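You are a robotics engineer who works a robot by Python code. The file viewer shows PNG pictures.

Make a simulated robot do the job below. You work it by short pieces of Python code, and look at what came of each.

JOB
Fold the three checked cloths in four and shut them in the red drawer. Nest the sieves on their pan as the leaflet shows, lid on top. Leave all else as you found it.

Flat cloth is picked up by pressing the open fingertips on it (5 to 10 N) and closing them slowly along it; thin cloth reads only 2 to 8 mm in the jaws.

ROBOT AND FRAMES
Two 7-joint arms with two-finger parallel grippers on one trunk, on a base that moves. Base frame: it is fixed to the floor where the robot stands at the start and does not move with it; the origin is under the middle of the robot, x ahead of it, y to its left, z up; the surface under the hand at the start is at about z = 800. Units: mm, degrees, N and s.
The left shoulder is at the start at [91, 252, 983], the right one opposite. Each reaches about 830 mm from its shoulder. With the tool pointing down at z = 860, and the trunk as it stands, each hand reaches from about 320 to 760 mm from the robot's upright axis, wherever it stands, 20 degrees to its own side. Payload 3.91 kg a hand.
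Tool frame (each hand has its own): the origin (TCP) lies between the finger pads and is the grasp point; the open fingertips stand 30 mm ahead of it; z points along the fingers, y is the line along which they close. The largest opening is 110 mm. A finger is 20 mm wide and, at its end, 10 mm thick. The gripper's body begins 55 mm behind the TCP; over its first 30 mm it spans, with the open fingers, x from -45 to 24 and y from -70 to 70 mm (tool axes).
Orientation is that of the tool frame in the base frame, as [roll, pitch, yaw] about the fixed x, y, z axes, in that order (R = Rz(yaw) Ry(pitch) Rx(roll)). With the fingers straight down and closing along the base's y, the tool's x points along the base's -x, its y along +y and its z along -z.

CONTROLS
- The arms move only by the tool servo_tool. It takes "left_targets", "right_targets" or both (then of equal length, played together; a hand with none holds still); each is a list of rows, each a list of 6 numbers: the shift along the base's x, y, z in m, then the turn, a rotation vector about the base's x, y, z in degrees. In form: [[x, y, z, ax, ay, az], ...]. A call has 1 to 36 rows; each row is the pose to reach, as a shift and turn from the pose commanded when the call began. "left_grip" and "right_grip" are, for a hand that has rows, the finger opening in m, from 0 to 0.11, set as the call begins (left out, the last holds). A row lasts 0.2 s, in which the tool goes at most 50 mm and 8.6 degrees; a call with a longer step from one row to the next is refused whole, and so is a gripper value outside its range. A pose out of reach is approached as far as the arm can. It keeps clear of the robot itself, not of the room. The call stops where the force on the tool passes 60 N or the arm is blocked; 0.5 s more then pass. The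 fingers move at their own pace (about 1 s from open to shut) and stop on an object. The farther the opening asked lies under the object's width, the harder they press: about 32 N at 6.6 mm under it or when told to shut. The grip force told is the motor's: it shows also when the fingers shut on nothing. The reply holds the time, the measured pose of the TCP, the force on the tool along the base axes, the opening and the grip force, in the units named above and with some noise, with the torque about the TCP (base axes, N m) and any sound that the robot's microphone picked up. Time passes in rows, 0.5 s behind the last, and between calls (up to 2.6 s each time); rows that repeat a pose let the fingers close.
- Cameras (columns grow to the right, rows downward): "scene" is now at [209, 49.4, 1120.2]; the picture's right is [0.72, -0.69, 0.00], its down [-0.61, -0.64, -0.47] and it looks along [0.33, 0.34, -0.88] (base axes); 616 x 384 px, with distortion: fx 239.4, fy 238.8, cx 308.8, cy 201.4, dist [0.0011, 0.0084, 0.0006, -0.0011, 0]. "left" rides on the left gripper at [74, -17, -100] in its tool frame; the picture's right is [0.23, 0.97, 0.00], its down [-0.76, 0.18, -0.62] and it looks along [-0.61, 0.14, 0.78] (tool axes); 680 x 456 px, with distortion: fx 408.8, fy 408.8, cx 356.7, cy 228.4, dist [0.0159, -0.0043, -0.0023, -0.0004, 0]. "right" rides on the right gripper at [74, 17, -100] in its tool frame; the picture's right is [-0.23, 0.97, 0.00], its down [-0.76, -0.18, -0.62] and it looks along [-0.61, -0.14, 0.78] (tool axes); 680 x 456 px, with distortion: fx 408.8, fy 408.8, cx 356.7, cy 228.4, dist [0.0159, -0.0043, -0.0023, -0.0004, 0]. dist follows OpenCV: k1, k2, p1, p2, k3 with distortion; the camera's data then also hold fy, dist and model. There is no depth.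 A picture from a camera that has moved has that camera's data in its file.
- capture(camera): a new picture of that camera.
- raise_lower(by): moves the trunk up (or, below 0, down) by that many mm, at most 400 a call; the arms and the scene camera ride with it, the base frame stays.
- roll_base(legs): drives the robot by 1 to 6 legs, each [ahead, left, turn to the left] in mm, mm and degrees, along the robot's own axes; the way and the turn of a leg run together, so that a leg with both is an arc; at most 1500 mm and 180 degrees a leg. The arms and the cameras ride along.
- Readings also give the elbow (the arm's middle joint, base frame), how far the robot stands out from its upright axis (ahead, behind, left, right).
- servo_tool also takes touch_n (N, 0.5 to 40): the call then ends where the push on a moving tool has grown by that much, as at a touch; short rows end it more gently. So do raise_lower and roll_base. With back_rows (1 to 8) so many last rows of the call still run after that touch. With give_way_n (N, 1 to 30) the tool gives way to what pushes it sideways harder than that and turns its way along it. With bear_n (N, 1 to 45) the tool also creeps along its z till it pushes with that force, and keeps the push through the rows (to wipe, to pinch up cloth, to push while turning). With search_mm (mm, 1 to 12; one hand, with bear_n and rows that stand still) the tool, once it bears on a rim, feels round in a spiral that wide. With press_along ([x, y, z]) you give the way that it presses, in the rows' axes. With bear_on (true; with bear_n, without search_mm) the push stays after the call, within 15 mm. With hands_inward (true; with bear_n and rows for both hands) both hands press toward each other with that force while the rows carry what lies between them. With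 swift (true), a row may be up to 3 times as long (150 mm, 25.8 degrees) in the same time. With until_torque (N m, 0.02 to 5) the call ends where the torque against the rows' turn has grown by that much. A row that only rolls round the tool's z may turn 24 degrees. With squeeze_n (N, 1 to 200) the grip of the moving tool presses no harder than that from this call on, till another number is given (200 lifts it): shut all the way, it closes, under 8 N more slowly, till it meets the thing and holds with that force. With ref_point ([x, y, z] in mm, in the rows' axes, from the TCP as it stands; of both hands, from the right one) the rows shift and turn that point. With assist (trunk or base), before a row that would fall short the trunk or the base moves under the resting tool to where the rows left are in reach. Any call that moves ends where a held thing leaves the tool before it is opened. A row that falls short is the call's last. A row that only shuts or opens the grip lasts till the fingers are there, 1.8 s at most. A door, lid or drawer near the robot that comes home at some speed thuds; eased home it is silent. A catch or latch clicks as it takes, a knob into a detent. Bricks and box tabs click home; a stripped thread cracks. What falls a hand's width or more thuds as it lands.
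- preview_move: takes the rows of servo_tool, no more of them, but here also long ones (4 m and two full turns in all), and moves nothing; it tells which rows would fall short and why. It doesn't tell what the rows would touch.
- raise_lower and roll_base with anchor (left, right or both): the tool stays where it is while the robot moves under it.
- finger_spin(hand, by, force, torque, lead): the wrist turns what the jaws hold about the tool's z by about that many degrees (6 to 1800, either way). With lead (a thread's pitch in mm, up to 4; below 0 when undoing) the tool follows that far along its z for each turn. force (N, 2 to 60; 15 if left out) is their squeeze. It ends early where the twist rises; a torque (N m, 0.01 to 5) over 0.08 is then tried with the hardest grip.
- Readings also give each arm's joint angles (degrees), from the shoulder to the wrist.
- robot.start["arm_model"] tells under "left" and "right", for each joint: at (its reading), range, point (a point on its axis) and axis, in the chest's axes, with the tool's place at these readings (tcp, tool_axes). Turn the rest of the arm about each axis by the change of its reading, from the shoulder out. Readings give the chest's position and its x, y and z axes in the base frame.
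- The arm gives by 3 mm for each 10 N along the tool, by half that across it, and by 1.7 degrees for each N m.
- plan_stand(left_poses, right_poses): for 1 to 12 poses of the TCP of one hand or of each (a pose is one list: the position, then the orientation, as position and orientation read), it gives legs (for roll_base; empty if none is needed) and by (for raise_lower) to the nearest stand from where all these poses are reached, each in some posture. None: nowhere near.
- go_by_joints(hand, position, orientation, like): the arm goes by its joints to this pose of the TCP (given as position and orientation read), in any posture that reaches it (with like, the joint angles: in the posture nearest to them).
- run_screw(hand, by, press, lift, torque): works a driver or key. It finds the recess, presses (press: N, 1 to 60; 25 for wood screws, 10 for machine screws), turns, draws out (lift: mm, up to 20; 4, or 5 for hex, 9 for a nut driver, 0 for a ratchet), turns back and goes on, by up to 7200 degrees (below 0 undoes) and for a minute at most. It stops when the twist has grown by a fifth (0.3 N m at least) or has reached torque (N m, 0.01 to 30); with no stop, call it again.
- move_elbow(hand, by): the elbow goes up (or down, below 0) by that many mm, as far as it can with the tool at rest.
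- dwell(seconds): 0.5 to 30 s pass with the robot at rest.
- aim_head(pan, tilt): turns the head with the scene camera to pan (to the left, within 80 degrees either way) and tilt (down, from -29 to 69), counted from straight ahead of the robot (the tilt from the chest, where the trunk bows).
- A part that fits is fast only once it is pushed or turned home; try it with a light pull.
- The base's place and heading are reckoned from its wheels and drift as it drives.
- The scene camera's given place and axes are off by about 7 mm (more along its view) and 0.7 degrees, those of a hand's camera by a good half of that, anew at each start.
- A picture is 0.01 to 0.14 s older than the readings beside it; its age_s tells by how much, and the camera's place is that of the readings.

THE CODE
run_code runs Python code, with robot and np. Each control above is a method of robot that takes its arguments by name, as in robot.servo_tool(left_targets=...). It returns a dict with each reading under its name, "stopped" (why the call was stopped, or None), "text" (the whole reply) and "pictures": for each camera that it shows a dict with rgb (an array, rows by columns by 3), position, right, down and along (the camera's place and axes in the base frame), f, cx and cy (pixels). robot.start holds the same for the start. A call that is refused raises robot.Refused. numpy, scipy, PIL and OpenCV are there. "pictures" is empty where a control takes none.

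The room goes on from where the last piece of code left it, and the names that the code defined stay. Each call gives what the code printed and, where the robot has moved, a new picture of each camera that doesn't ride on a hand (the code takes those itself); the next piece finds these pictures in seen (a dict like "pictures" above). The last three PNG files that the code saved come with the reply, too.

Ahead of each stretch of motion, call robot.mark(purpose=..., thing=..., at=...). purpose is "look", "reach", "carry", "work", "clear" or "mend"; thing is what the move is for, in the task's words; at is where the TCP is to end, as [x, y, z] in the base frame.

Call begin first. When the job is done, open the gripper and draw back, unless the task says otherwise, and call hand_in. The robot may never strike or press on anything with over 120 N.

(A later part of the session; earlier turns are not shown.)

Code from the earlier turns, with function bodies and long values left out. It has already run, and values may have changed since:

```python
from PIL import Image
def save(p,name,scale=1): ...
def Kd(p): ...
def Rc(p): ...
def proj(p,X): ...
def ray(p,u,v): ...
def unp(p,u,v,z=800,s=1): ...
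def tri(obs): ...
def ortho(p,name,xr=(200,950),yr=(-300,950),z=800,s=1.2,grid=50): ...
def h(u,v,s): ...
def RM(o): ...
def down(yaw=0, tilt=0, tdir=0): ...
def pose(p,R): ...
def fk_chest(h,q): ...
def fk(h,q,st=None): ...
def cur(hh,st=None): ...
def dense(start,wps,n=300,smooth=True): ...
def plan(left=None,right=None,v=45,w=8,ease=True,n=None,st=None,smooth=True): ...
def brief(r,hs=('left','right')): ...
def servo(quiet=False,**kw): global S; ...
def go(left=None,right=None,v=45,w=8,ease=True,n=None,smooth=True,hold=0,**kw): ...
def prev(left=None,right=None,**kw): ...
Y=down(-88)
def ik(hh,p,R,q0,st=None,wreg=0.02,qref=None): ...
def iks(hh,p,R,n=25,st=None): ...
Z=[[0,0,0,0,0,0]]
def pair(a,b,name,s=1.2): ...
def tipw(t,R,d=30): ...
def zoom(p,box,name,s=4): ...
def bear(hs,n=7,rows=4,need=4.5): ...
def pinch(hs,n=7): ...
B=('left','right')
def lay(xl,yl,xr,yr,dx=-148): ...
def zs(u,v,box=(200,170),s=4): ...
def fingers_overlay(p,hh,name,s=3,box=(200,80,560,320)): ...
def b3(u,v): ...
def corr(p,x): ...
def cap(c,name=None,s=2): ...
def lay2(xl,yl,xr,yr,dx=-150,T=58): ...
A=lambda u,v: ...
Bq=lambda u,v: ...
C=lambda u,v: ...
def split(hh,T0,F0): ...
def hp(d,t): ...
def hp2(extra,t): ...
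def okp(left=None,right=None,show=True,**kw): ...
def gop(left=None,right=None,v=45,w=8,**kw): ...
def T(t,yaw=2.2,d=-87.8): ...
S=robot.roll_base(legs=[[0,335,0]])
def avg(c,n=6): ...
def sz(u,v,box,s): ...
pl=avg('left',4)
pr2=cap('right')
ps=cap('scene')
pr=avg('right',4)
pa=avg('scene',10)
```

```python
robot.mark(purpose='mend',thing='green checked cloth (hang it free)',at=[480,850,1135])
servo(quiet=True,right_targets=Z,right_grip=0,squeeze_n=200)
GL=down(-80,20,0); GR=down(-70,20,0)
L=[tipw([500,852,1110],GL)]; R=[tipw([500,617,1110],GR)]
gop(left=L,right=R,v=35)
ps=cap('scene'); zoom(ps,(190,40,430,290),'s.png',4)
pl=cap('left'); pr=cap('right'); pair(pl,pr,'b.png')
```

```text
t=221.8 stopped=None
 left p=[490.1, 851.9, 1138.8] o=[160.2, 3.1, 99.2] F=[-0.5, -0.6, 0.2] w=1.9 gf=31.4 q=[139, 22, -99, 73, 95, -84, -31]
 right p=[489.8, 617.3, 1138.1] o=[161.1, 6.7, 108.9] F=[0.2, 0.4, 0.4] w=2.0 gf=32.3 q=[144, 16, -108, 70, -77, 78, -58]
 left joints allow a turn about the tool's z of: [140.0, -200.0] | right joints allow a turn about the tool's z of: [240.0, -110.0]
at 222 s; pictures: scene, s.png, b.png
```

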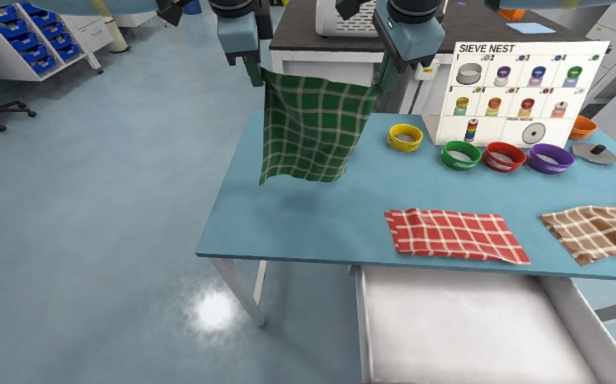

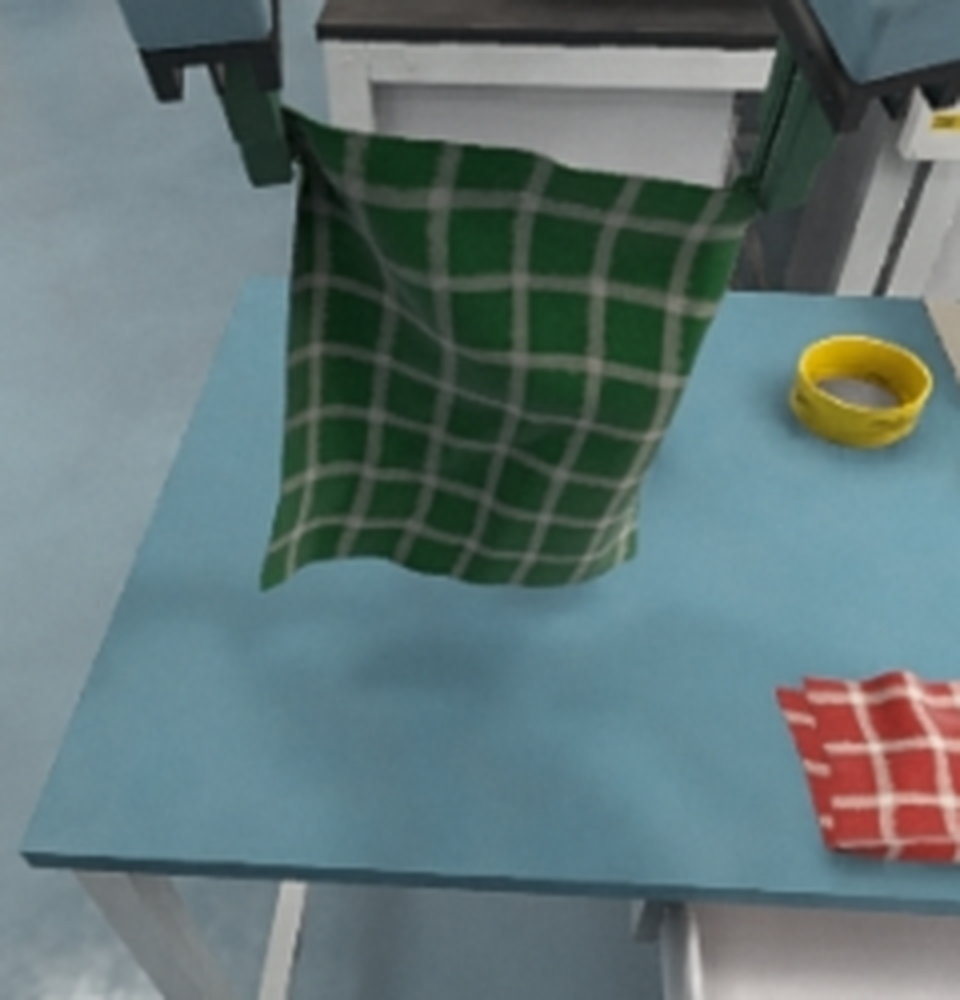

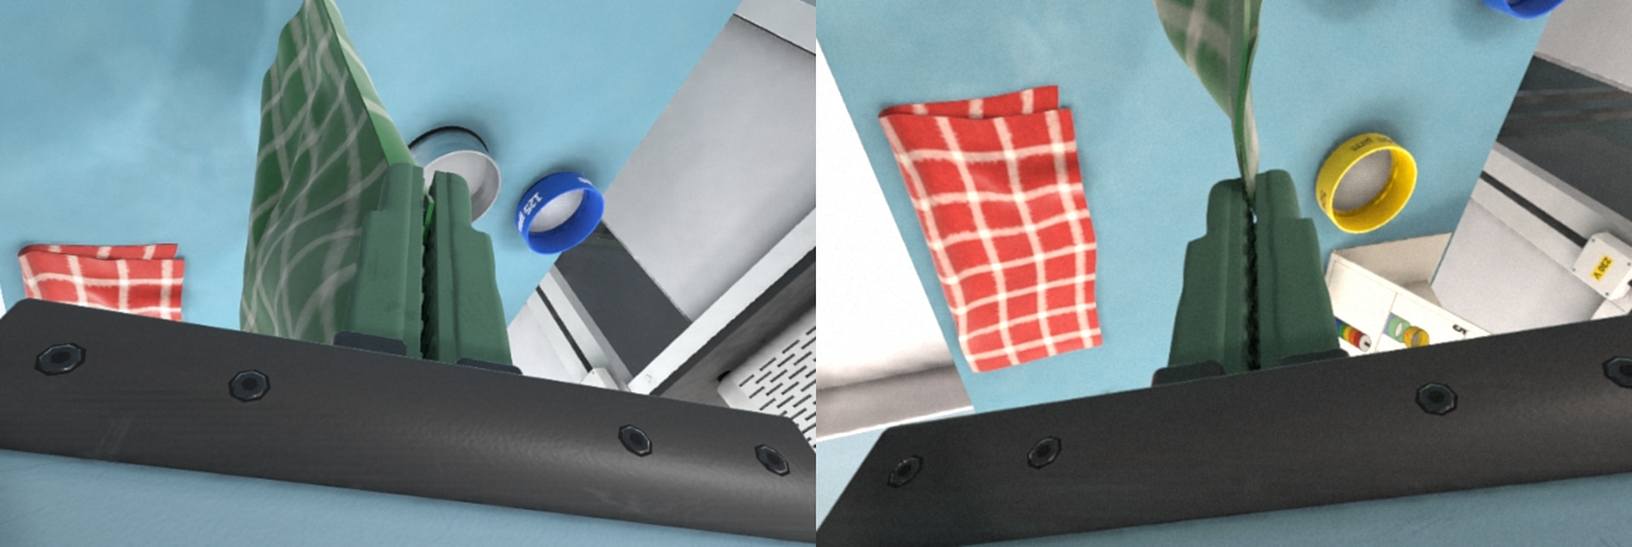

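```python
robot.mark(purpose='mend',thing='green checked cloth (lay it flat)',at=[305,868,838])
def flat(y,yaw): return [tipw([590,y,1095],down(yaw,32,0)),tipw([570,y,1045],down(yaw,32,0)),tipw([480,y,950],down(yaw,34,0)),tipw([390,y,865],down(yaw,38,0)),tipw([325,y,816],down(yaw,42,0))]
L=flat(868,-86); R=flat(631,-86)
gop(left=L,right=R,v=32)
ps=cap('scene'); zoom(ps,(190,110,430,290),'s.png',4.5)
pl=cap('left'); pr=cap('right'); pair(pl,pr,'b.png')
```

```text
t=226.4 stopped=None
 left p=[304.6, 868.1, 837.6] o=[138.0, 2.8, 92.8] F=[-0.7, -1.3, 1.1] w=1.9 gf=32.0 q=[111, 37, -122, 129, 21, -78, 26]
 right p=[304.5, 630.2, 838.9] o=[138.1, 2.5, 93.2] F=[0.6, 0.7, 0.9] w=2.0 gf=31.7 q=[122, 15, -132, 123, -148, 76, 36]
 left joints allow a turn about the tool's z of: [220.0, -250.0] | right joints allow a turn about the tool's z of: [170.0, -220.0]
at 227 s; pictures: scene, s.png, b.png
```

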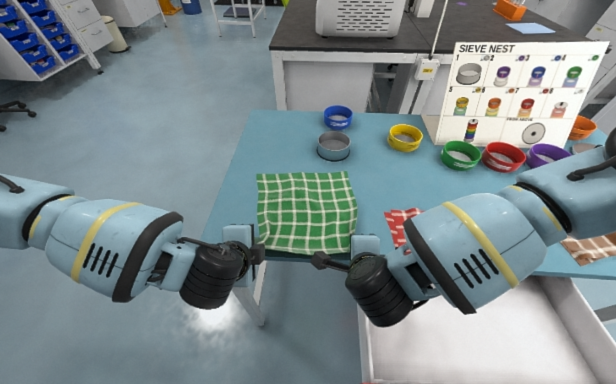

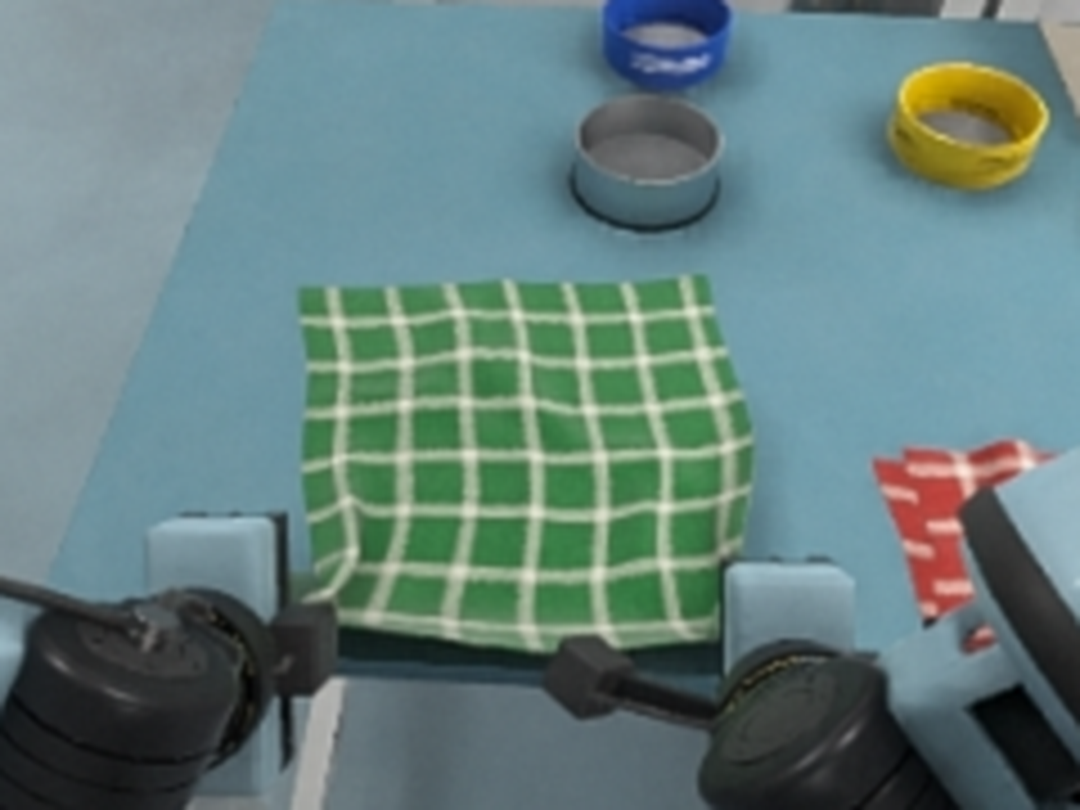

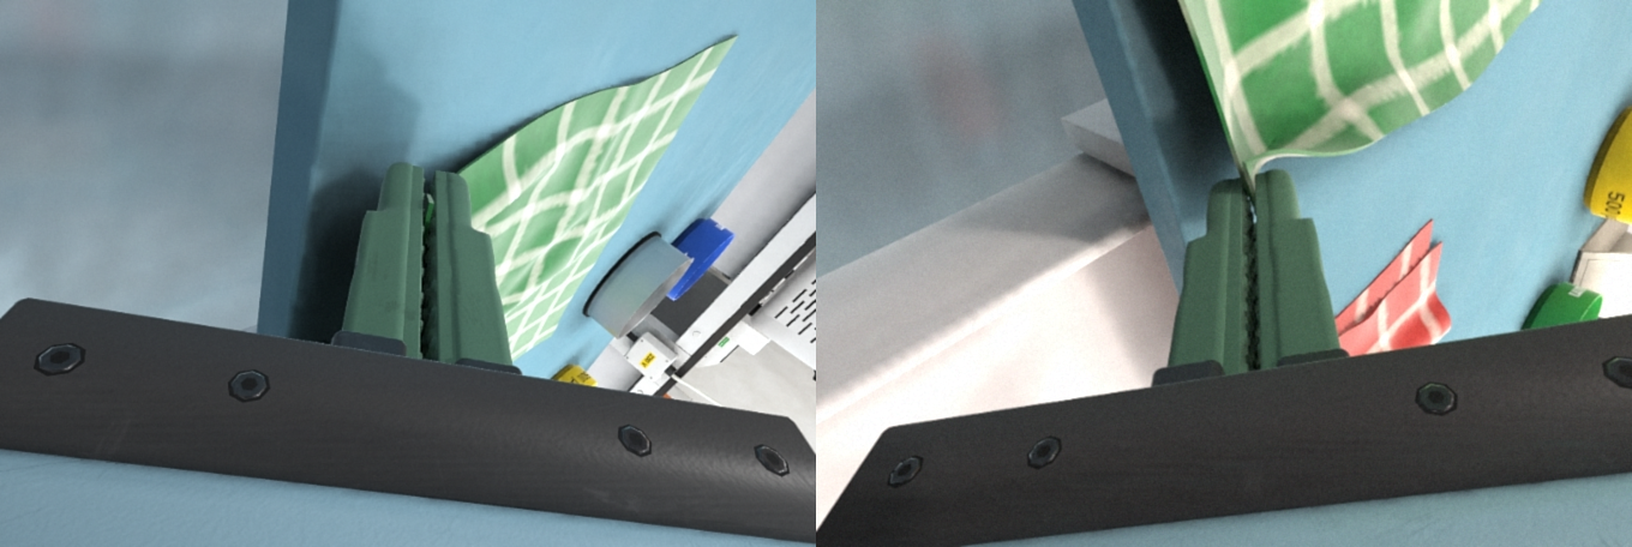

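```python
robot.mark(purpose='mend',thing='green checked cloth (reach for its middle line)',at=[450,815,920])
L=[tipw([321,873,816],down(-86,42,0)),tipw([312,880,822],down(-86,42,0))]
R=[tipw([321,625,816],down(-86,42,0)),tipw([312,618,822],down(-86,42,0))]
go(left=L,right=R,n=3,left_grip=.022,right_grip=.022,quiet=True)
L=[tipw([320,875,865],down(-87,30,0)),tipw([440,825,890],Y)]
R=[tipw([320,620,865],down(-87,30,0)),tipw([440,655,890],Y)]
gop(left=L,right=R,left_grip=.06,right_grip=.06)
pa=avg('scene',6); pl=avg('left',3); pr=avg('right',3)
a=ortho(pa,None,(290,620),(560,920),802,1.8); b=ortho(pl,None,(290,620),(560,920),802,1.8); c=ortho(pr,None,(290,620),(560,920),802,1.8)
Image.fromarray(np.hstack([b,a,c])).save('o.png')
```

```text
t=229.6 stopped=None
 left p=[439.3, 824.9, 920.5] o=[179.9, -0.1, 92.2] F=[-0.2, 0.0, -0.1] w=59.8 gf=0.0 q=[120, 19, -106, 74, 98, -78, -35]
 right p=[439.2, 655.6, 920.2] o=[179.9, 0.0, 92.1] F=[0.0, -0.1, 0.2] w=60.2 gf=0.1 q=[125, 10, -114, 69, -72, 73, -38]
 left joints allow a turn about the tool's z of: [130.0, -210.0] | right joints allow a turn about the tool's z of: [220.0, -130.0]
at 230 s; pictures: scene, o.png
```

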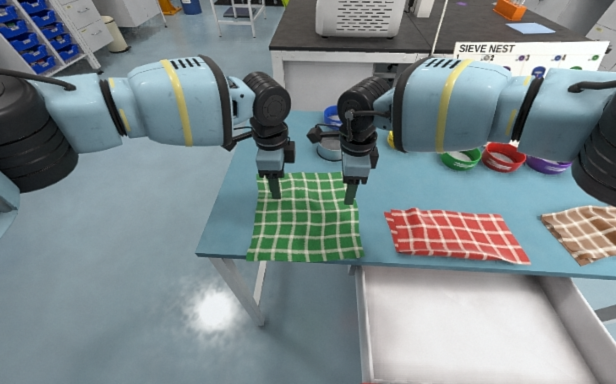

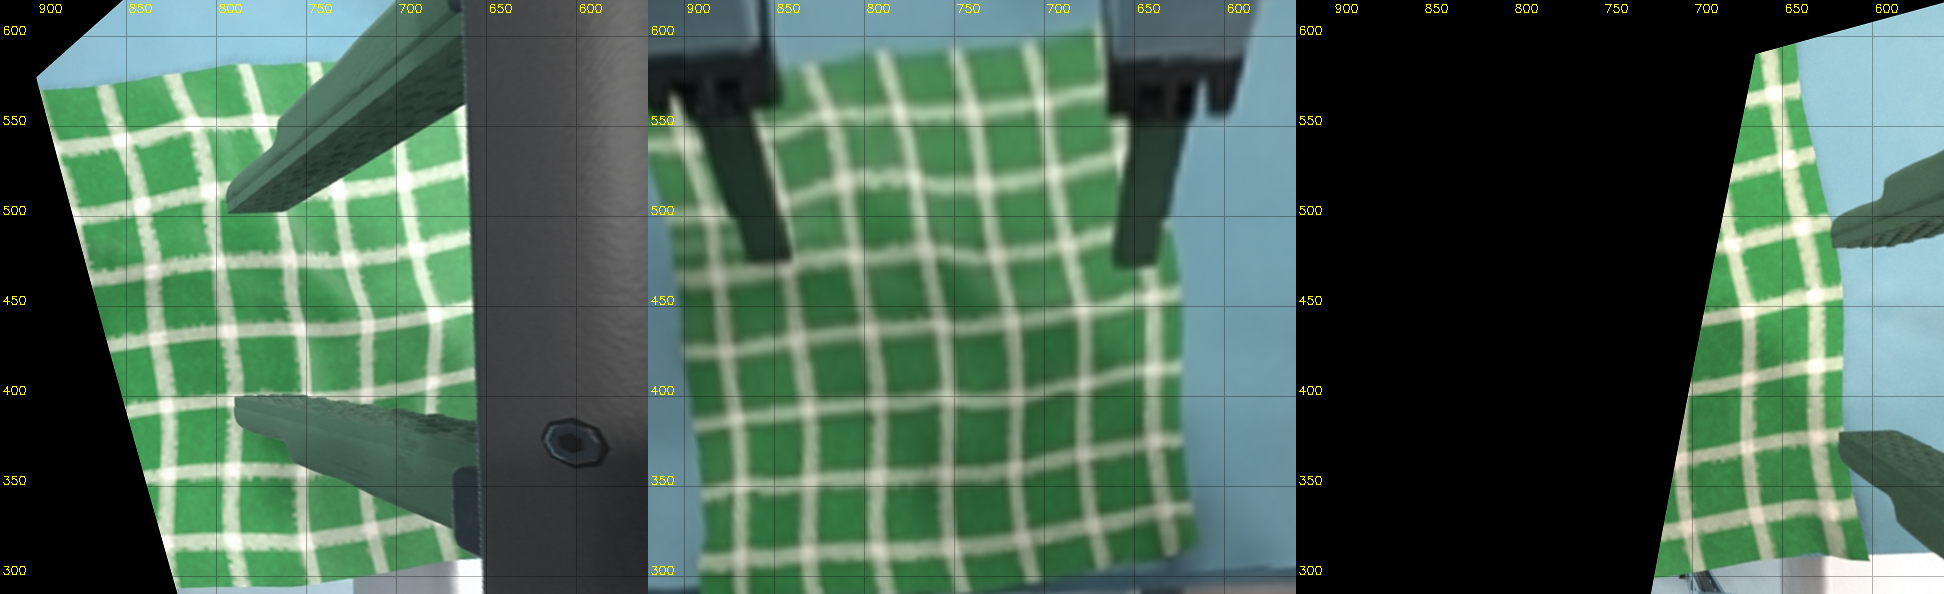

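```python
robot.mark(purpose='reach',thing='green checked cloth (first fold again)',at=[436,838,831])
Y2=down(-85)
gop(left=[([436,836,870],Y2),([436,838,835],Y2)],right=[([449,672,870],Y2),([450,675,835],Y2)],v=35,left_grip=.062,right_grip=.062,quiet=True)
if bear(B,7): pinch(B)
pl=cap('left'); pr=cap('right'); pair(pl,pr,'b.png')
pa=avg('scene',4); ortho(pa,'o.png',(290,620),(560,920),802,2.5)
```

```text
bear [7.4, 8.5] [830.0, 830.0]
t=237.4 stopped=None
 left p=[436.2, 837.7, 830.0] o=[-180.0, -0.2, 95.0] F=[-0.8, -0.9, 6.9] w=2.6 gf=6.2 q=[112, 19, -109, 71, 94, -70, -33]
 right p=[450.3, 675.2, 830.1] o=[179.8, -0.2, 94.8] F=[-0.1, 0.9, 7.0] w=2.6 gf=5.4 q=[114, 3, -116, 56, -76, 68, -44]
 left joints allow a turn about the tool's z of: [130.0, -200.0] | right joints allow a turn about the tool's z of: [220.0, -120.0]
at 237 s; pictures: scene, b.png, o.png
```

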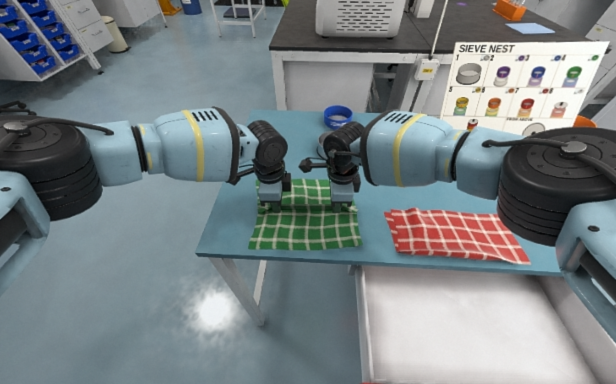

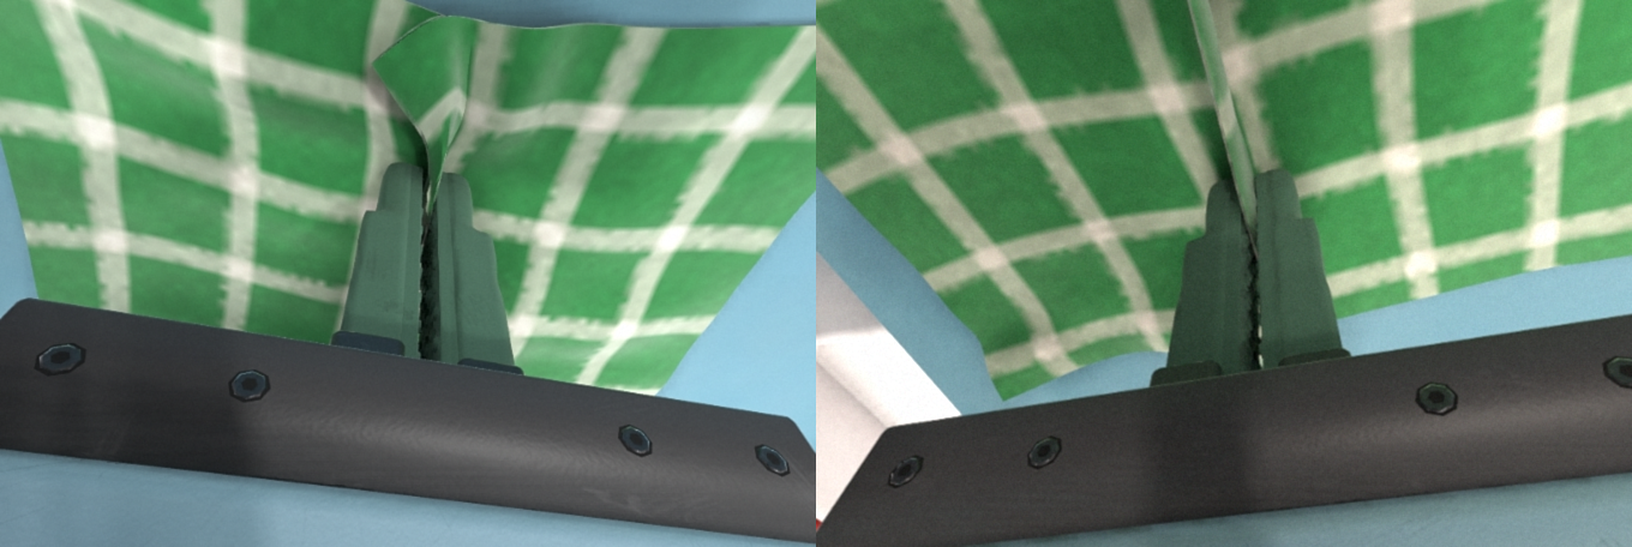

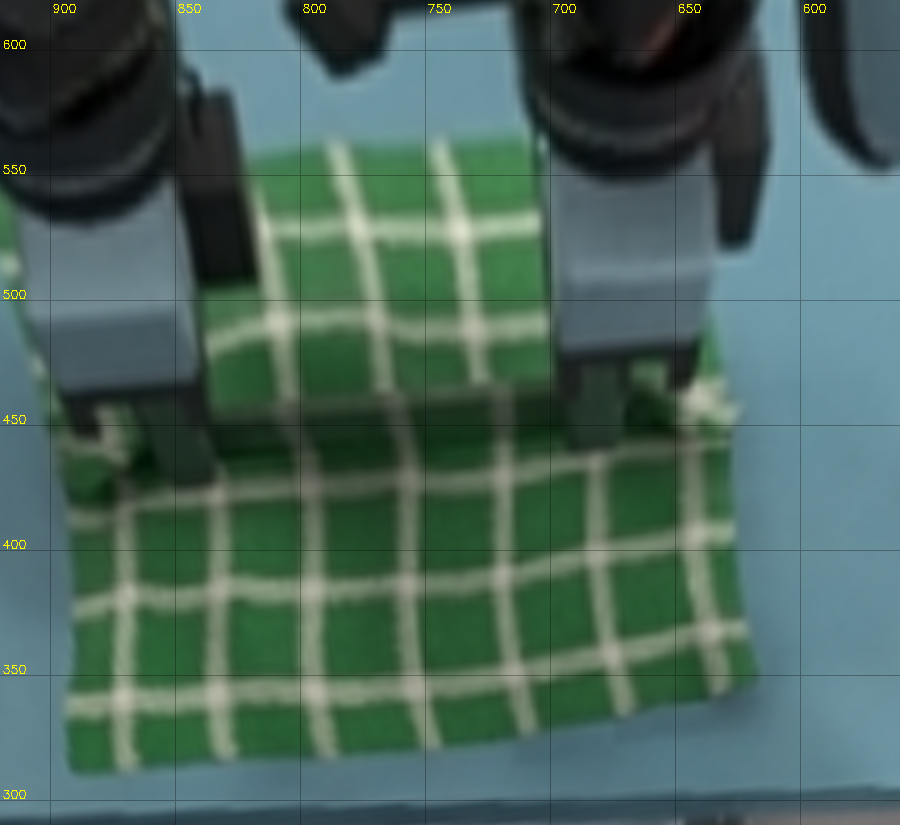

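```python
robot.mark(purpose='work',thing='green checked cloth (first fold)',at=[490,835,975])
gop(left=[([445,838,890],Y2),([488,836,975],Y)],right=[([457,675,890],Y2),([494,672.5,975],Y)],v=32,left_grip=0,right_grip=0,squeeze_n=200)
ps=cap('scene'); zoom(ps,(190,90,430,270),'s.png',4.5)
pl=cap('left'); pr=cap('right'); pair(pl,pr,'b.png')
```

```text
t=239.3 stopped=None
 left p=[487.2, 836.9, 971.4] o=[-179.9, 0.2, 91.9] F=[-0.2, -2.4, -0.1] w=2.6 gf=6.1 q=[122, 14, -103, 58, 102, -85, -46]
 right p=[493.4, 673.0, 971.2] o=[-179.9, -0.1, 92.4] F=[-0.1, 2.5, 0.3] w=2.6 gf=4.6 q=[124, 0, -110, 43, -70, 83, -51]
 left joints allow a turn about the tool's z of: [120.0, -220.0] | right joints allow a turn about the tool's z of: [230.0, -120.0]
at 240 s; pictures: scene, s.png, b.png
```

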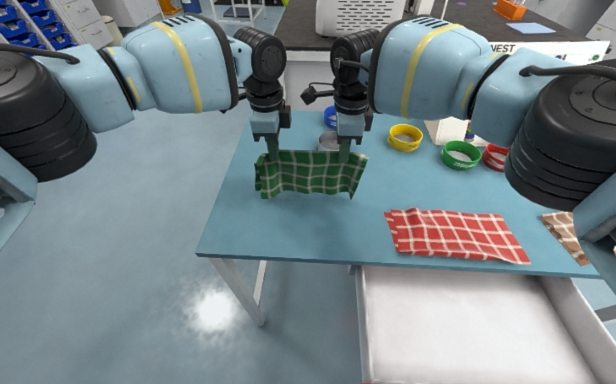

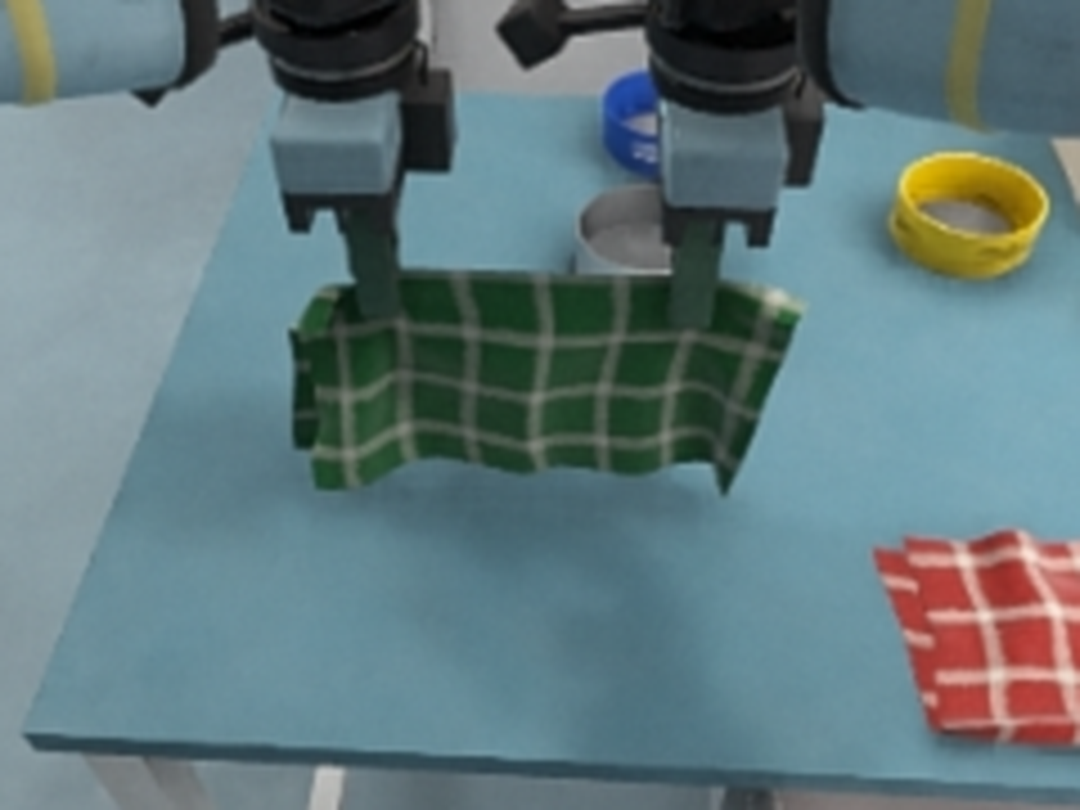

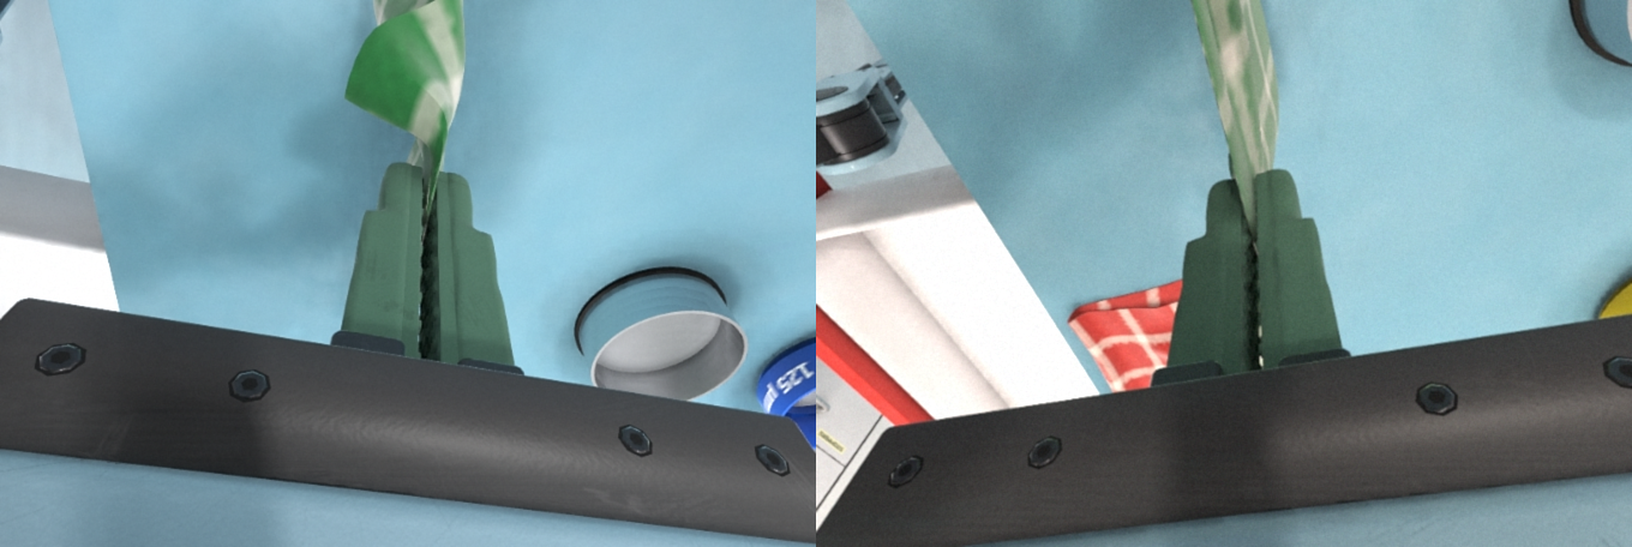

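```python
robot.mark(purpose='work',thing='green checked cloth (first fold)',at=[310,830,836])
def lay3(x,y,dx=-155,T=54): return [tipw([x+dx*.12,y,912],down(-88,T*.12,0)),tipw([x+dx*.42,y,872],down(-88,T*.42,0)),tipw([x+dx*.76,y,836],down(-88,T*.76,0)),tipw([x+dx,y,817],down(-88,T,0))]
gop(left=lay3(488,834),right=lay3(494,672),v=26,w=6)
ps=cap('scene'); zoom(ps,(190,130,430,290),'s.png',4.5)
pl=cap('left'); pr=cap('right'); pair(pl,pr,'b.png')
```

```text
t=242.7 stopped=None
 left p=[308.9, 833.5, 834.1] o=[126.0, 1.5, 91.3] F=[-0.6, -2.7, 1.2] w=2.6 gf=6.3 q=[109, 27, -127, 126, 9, -88, 34]
 right p=[315.5, 671.2, 834.8] o=[125.9, 1.6, 90.7] F=[1.0, 1.5, 1.0] w=2.6 gf=5.6 q=[119, 4, -134, 117, -155, 86, 46]
 left joints allow a turn about the tool's z of: [230.0, -240.0] | right joints allow a turn about the tool's z of: [140.0, -230.0]
at 243 s; pictures: scene, s.png, b.png
```

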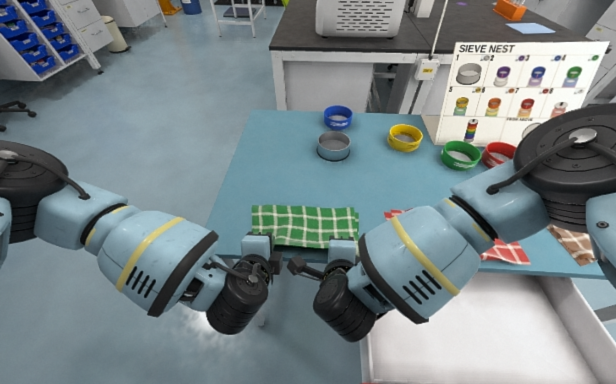

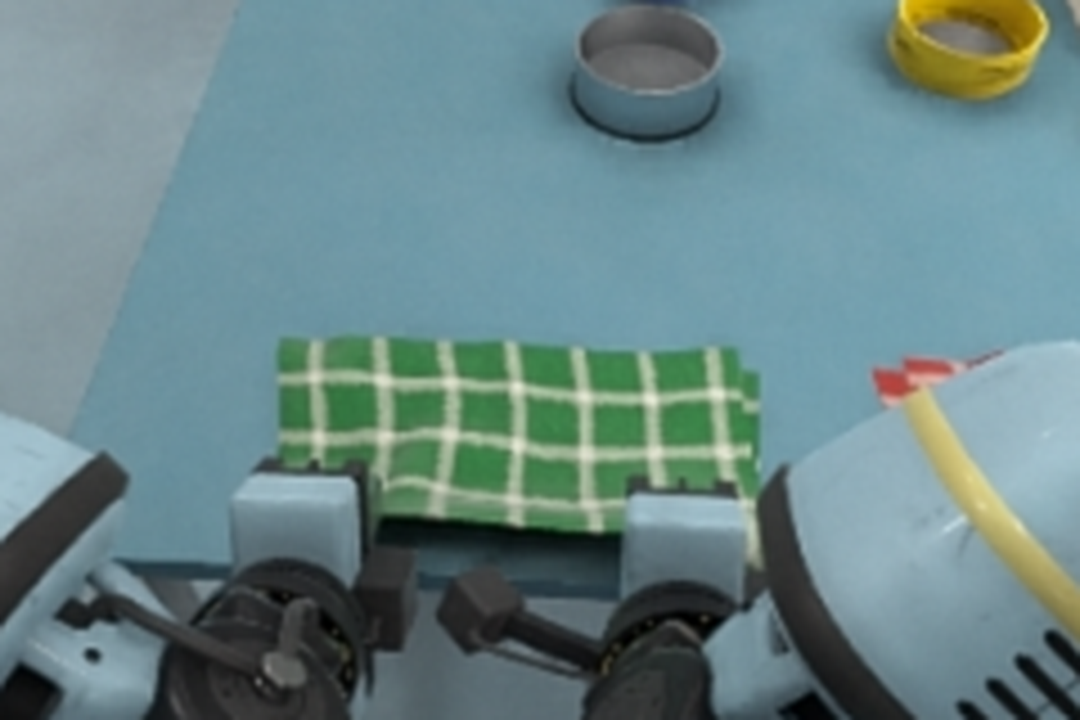

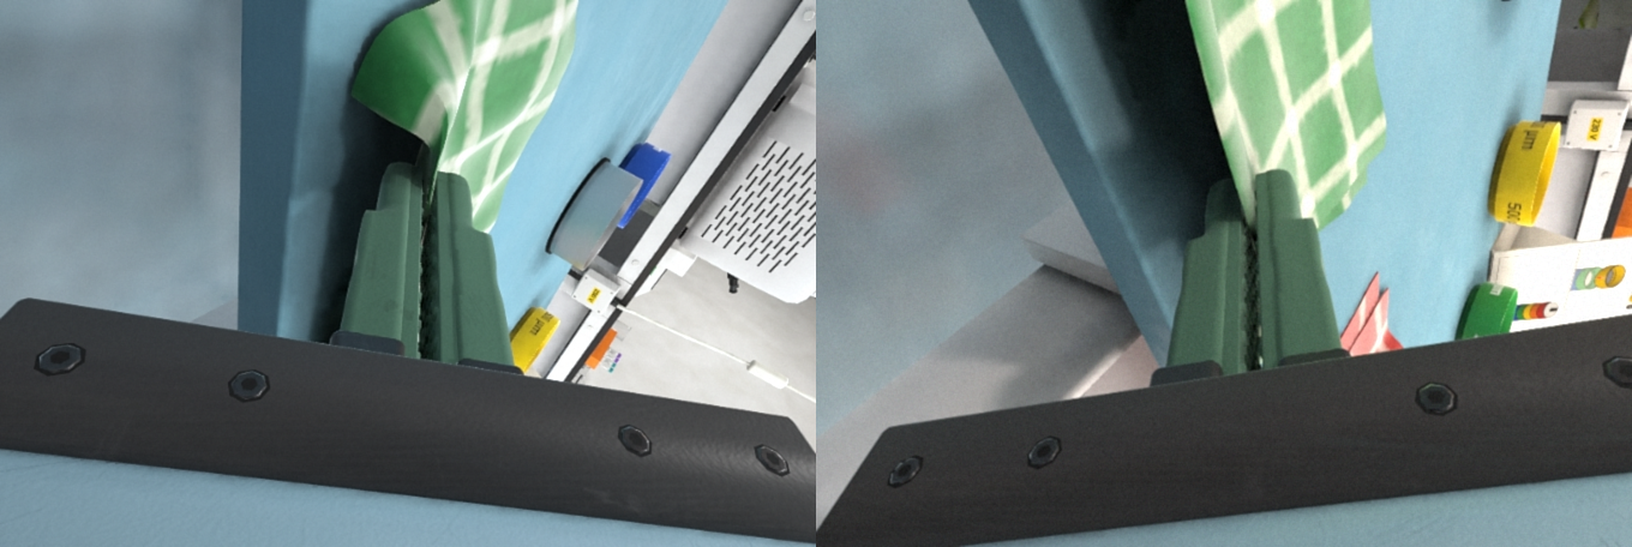

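```python
robot.mark(purpose='clear',thing='green checked cloth',at=[330,750,900])
T54=down(-88,54,0)
go(left=[tipw([333,834,814],T54),tipw([305,834,817],T54)],right=[tipw([339,672,814],T54),tipw([311,672,817],T54)],n=5,left_grip=.022,right_grip=.022,quiet=True,squeeze_n=200)
robot.mark(purpose='reach',thing='green checked cloth (second fold)',at=[335,745,905])
L=[tipw([300,850,860],down(-88,40,0)),tipw([360,900,915],down(-125,15,0)),tipw([440,915,925],down(-178))]
R=[tipw([300,675,860],down(-80,40,0)),tipw([320,705,880],down(-45,18,0)),tipw([340,740,875],down(2))]
gop(left=L,right=R,left_grip=.055,right_grip=.062)
pa=avg('scene',6); pl=avg('left',3); pr=avg('right',3)
a=ortho(pa,None,(280,500),(580,920),804,1.9); b=ortho(pl,None,(280,500),(580,920),804,1.9); c=ortho(pr,None,(280,500),(580,920),804,1.9)
Image.fromarray(np.hstack([b,a,c])).save('o.png')
```

```text
t=247.8 stopped=None
 left p=[440.4, 915.2, 955.3] o=[-179.8, 0.4, 2.0] F=[-0.1, -0.2, -0.2] w=54.6 gf=0.0 q=[130, 29, -115, 79, 106, -76, -133]
 right p=[340.5, 739.8, 905.8] o=[180.0, -0.3, -178.2] F=[0.1, -0.1, 0.2] w=61.5 gf=0.1 q=[127, 4, -114, 85, -75, 68, -106]
 left joints allow a turn about the tool's z of: [40.0, -310.0] | right joints allow a turn about the tool's z of: [210.0, -60.0]
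at 248 s; pictures: scene, o.png
```

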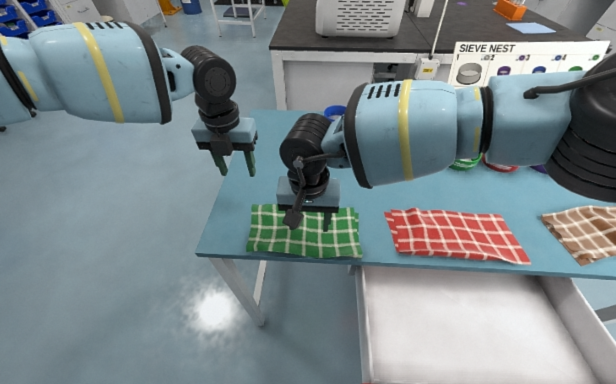

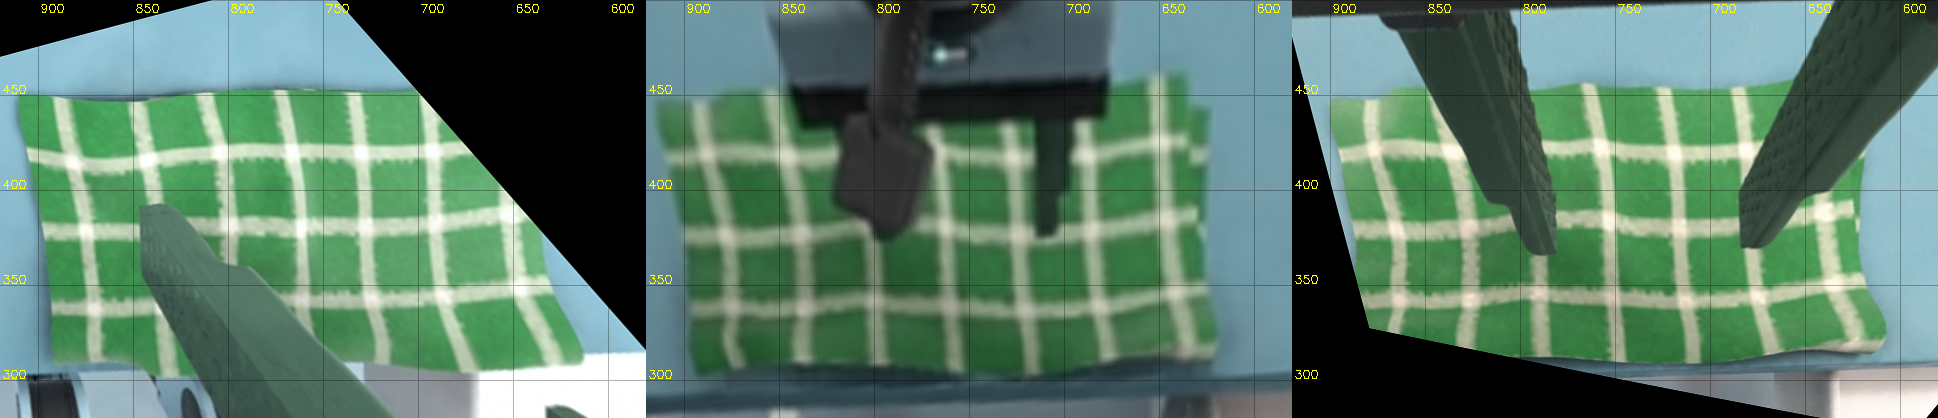

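```python
robot.mark(purpose='reach',thing='green checked cloth (second fold)',at=[322,749,831])
GA=down(1)
gop(right=[([325,748,865],GA),([322,749,836],GA)],v=35,right_grip=.062,quiet=True)
if bear(['right'],7): pinch(['right'])
pl=avg('left',3); pr=avg('right',3); pair(pl,pr,'b.png')
```

```text
bear [9.8] [830.9]
t=252.4 stopped=None
 right p=[322.1, 749.1, 831.1] o=[179.9, 0.2, -178.9] F=[0.7, 0.6, 6.8] w=3.2 gf=32.4 q=[121, 0, -120, 84, -81, 61, -101]
 right joints allow a turn about the tool's z of: [240.0, -70.0]
at 252 s; pictures: scene, b.png
```

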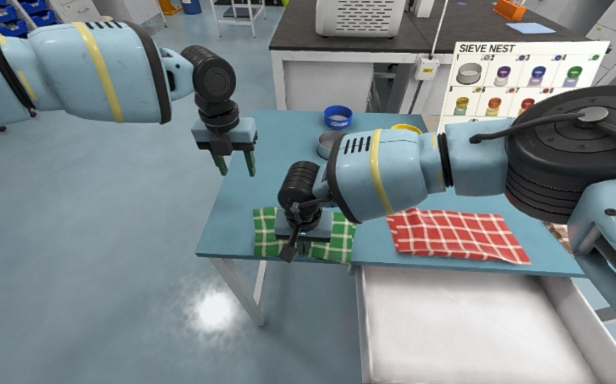

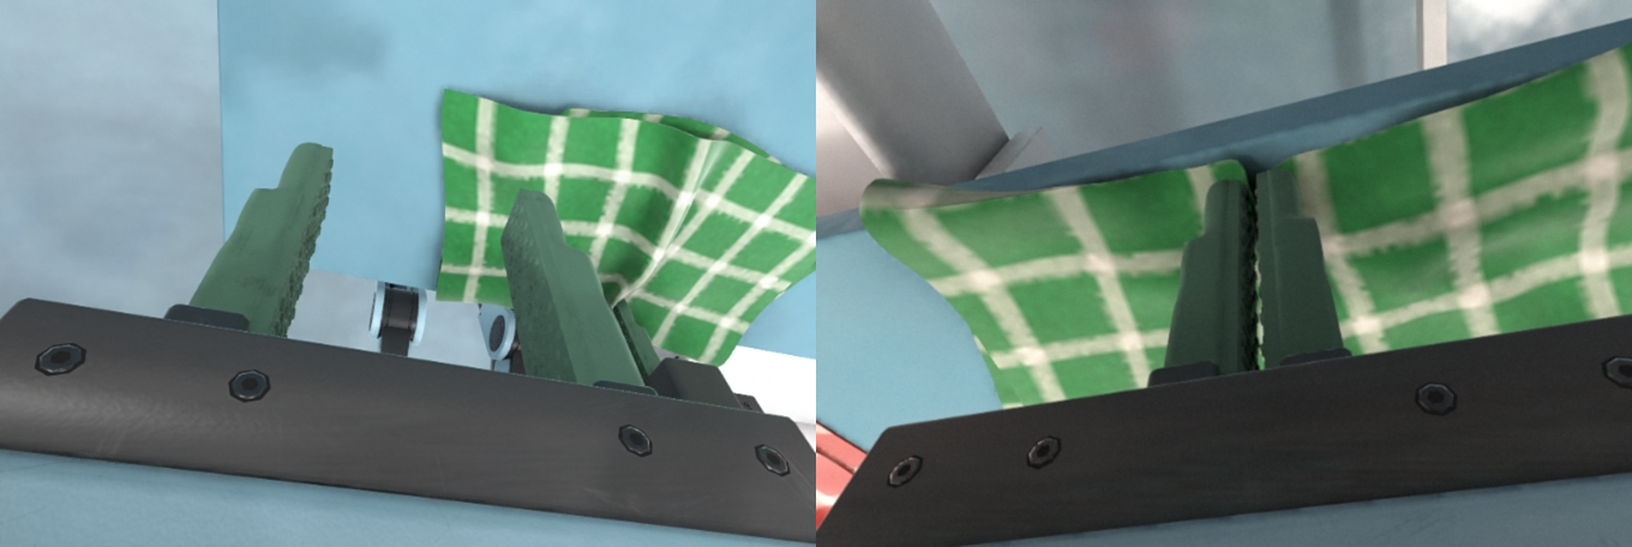

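```python
robot.mark(purpose='work',thing='green checked cloth (raise the ridge of the second fold)',at=[322,749,892])
R=[tipw([326,749,828],down(1,14,1)),tipw([338,749,866],down(1,35,1))]
L=[([442,860,955],down(-178)),([450,775,950],down(-178))]
gop(left=L,right=R,v=30,w=6)
pl=avg('left',3); save(pl,'l.png',1.6); pa=avg('scene',4); zoom(pa,(220,150,400,290),'s.png',5); pr=avg('right',2); save(pr,'r.png',1.2)
```

```text
t=254.5 stopped=None
 left p=[449.8, 775.1, 949.5] o=[179.8, -0.4, 2.1] F=[-0.4, 0.0, 0.0] w=54.6 gf=0.1 q=[126, 10, -112, 66, 108, -76, -126]
 right p=[320.5, 748.0, 888.1] o=[-179.5, 35.1, -178.7] F=[0.4, 0.6, 0.7] w=3.2 gf=31.8 q=[135, -5, -127, 108, -118, 62, -56]
 left joints allow a turn about the tool's z of: [40.0, -310.0] | right joints allow a turn about the tool's z of: [270.0, -40.0]
at 255 s; pictures: scene, l.png, s.png, r.png
```

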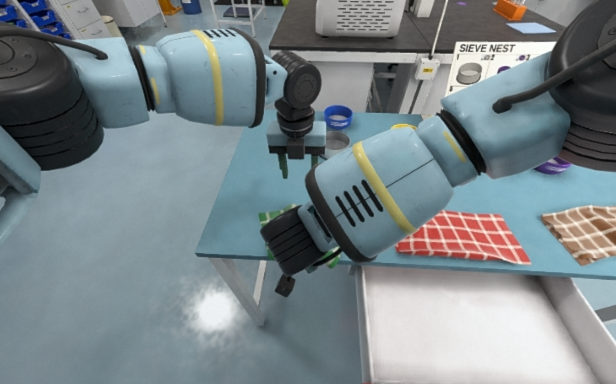

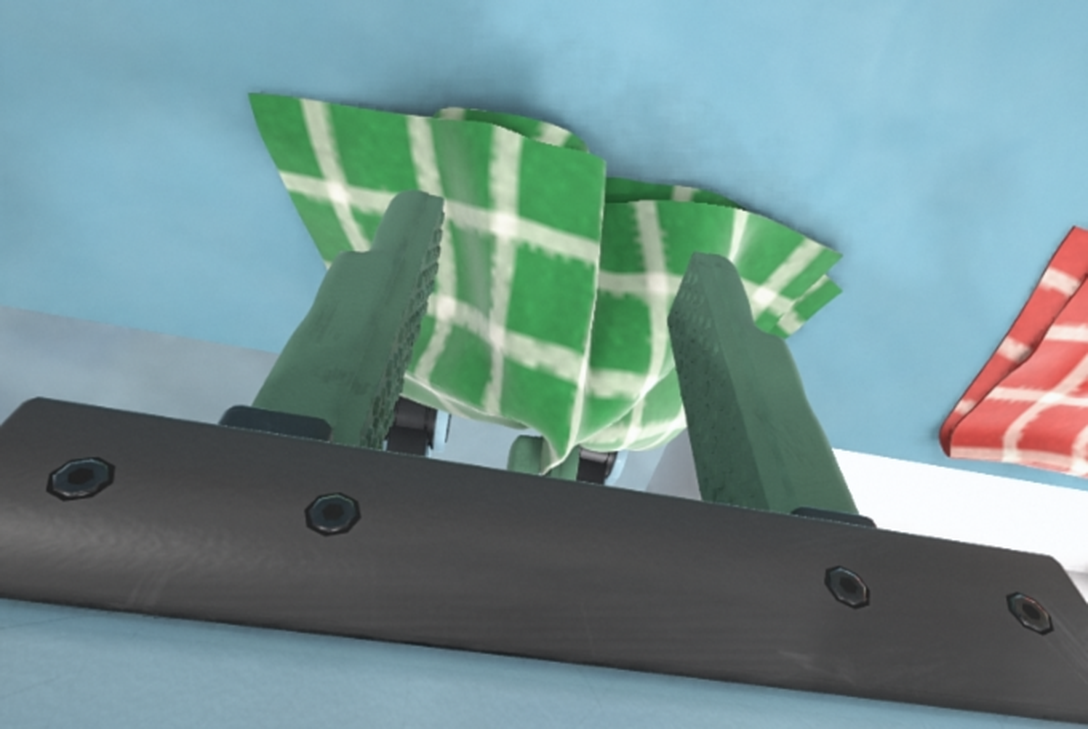

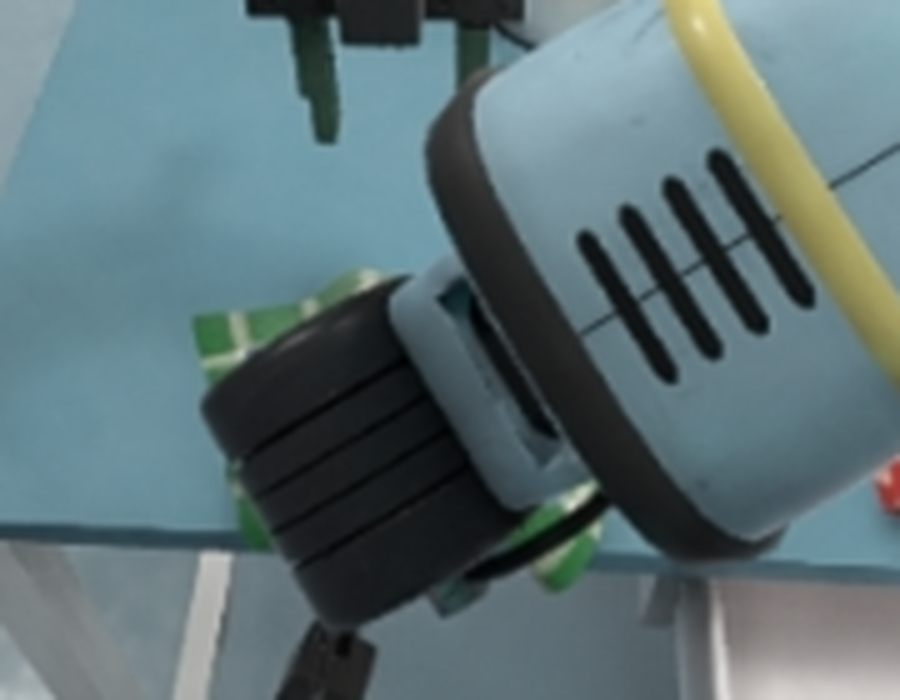

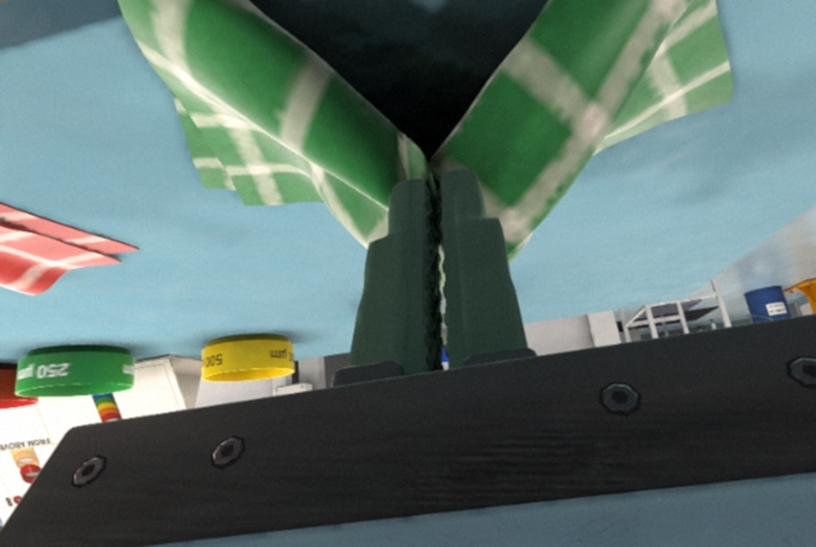

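```python
pts=[(548,470),(570,445),(585,368),(597,252),(603,160)]
for (u,v) in pts: print([unp(pl,u,v,z,1.6).round().astype(int).tolist() for z in (810,830,850,870,890)])
pA,RA=cur('right'); M=RA.as_matrix()
for dz in (30,20,10,0):
    X=pA+M@np.array([-10,0,dz]); print(dz,X.round(),(proj(pl,X)*1.6).round())
zoom(pl,(230,40,480,320),'l.png',3.5)
```

```text
[[268, 736, 810], [289, 741, 830], [310, 745, 850], [331, 750, 870], [352, 755, 890]]
[[289, 729, 810], [308, 735, 830], [327, 740, 850], [347, 745, 870], [366, 751, 890]]
[[339, 736, 810], [354, 741, 830], [369, 745, 850], [385, 750, 870], [400, 755, 890]]
[[399, 748, 810], [409, 751, 830], [419, 755, 850], [429, 759, 870], [439, 763, 890]]
[[436, 756, 810], [443, 760, 830], [450, 763, 850], [457, 766, 870], [464, 769, 890]]
30 [346. 748. 869.] [[562. 443.]]
20 [340. 748. 877.] [[558. 469.]]
10 [334. 748. 886.] [[554. 495.]]
0 [329. 748. 894.] [[550. 522.]]
at 255 s; pictures: l.png
```

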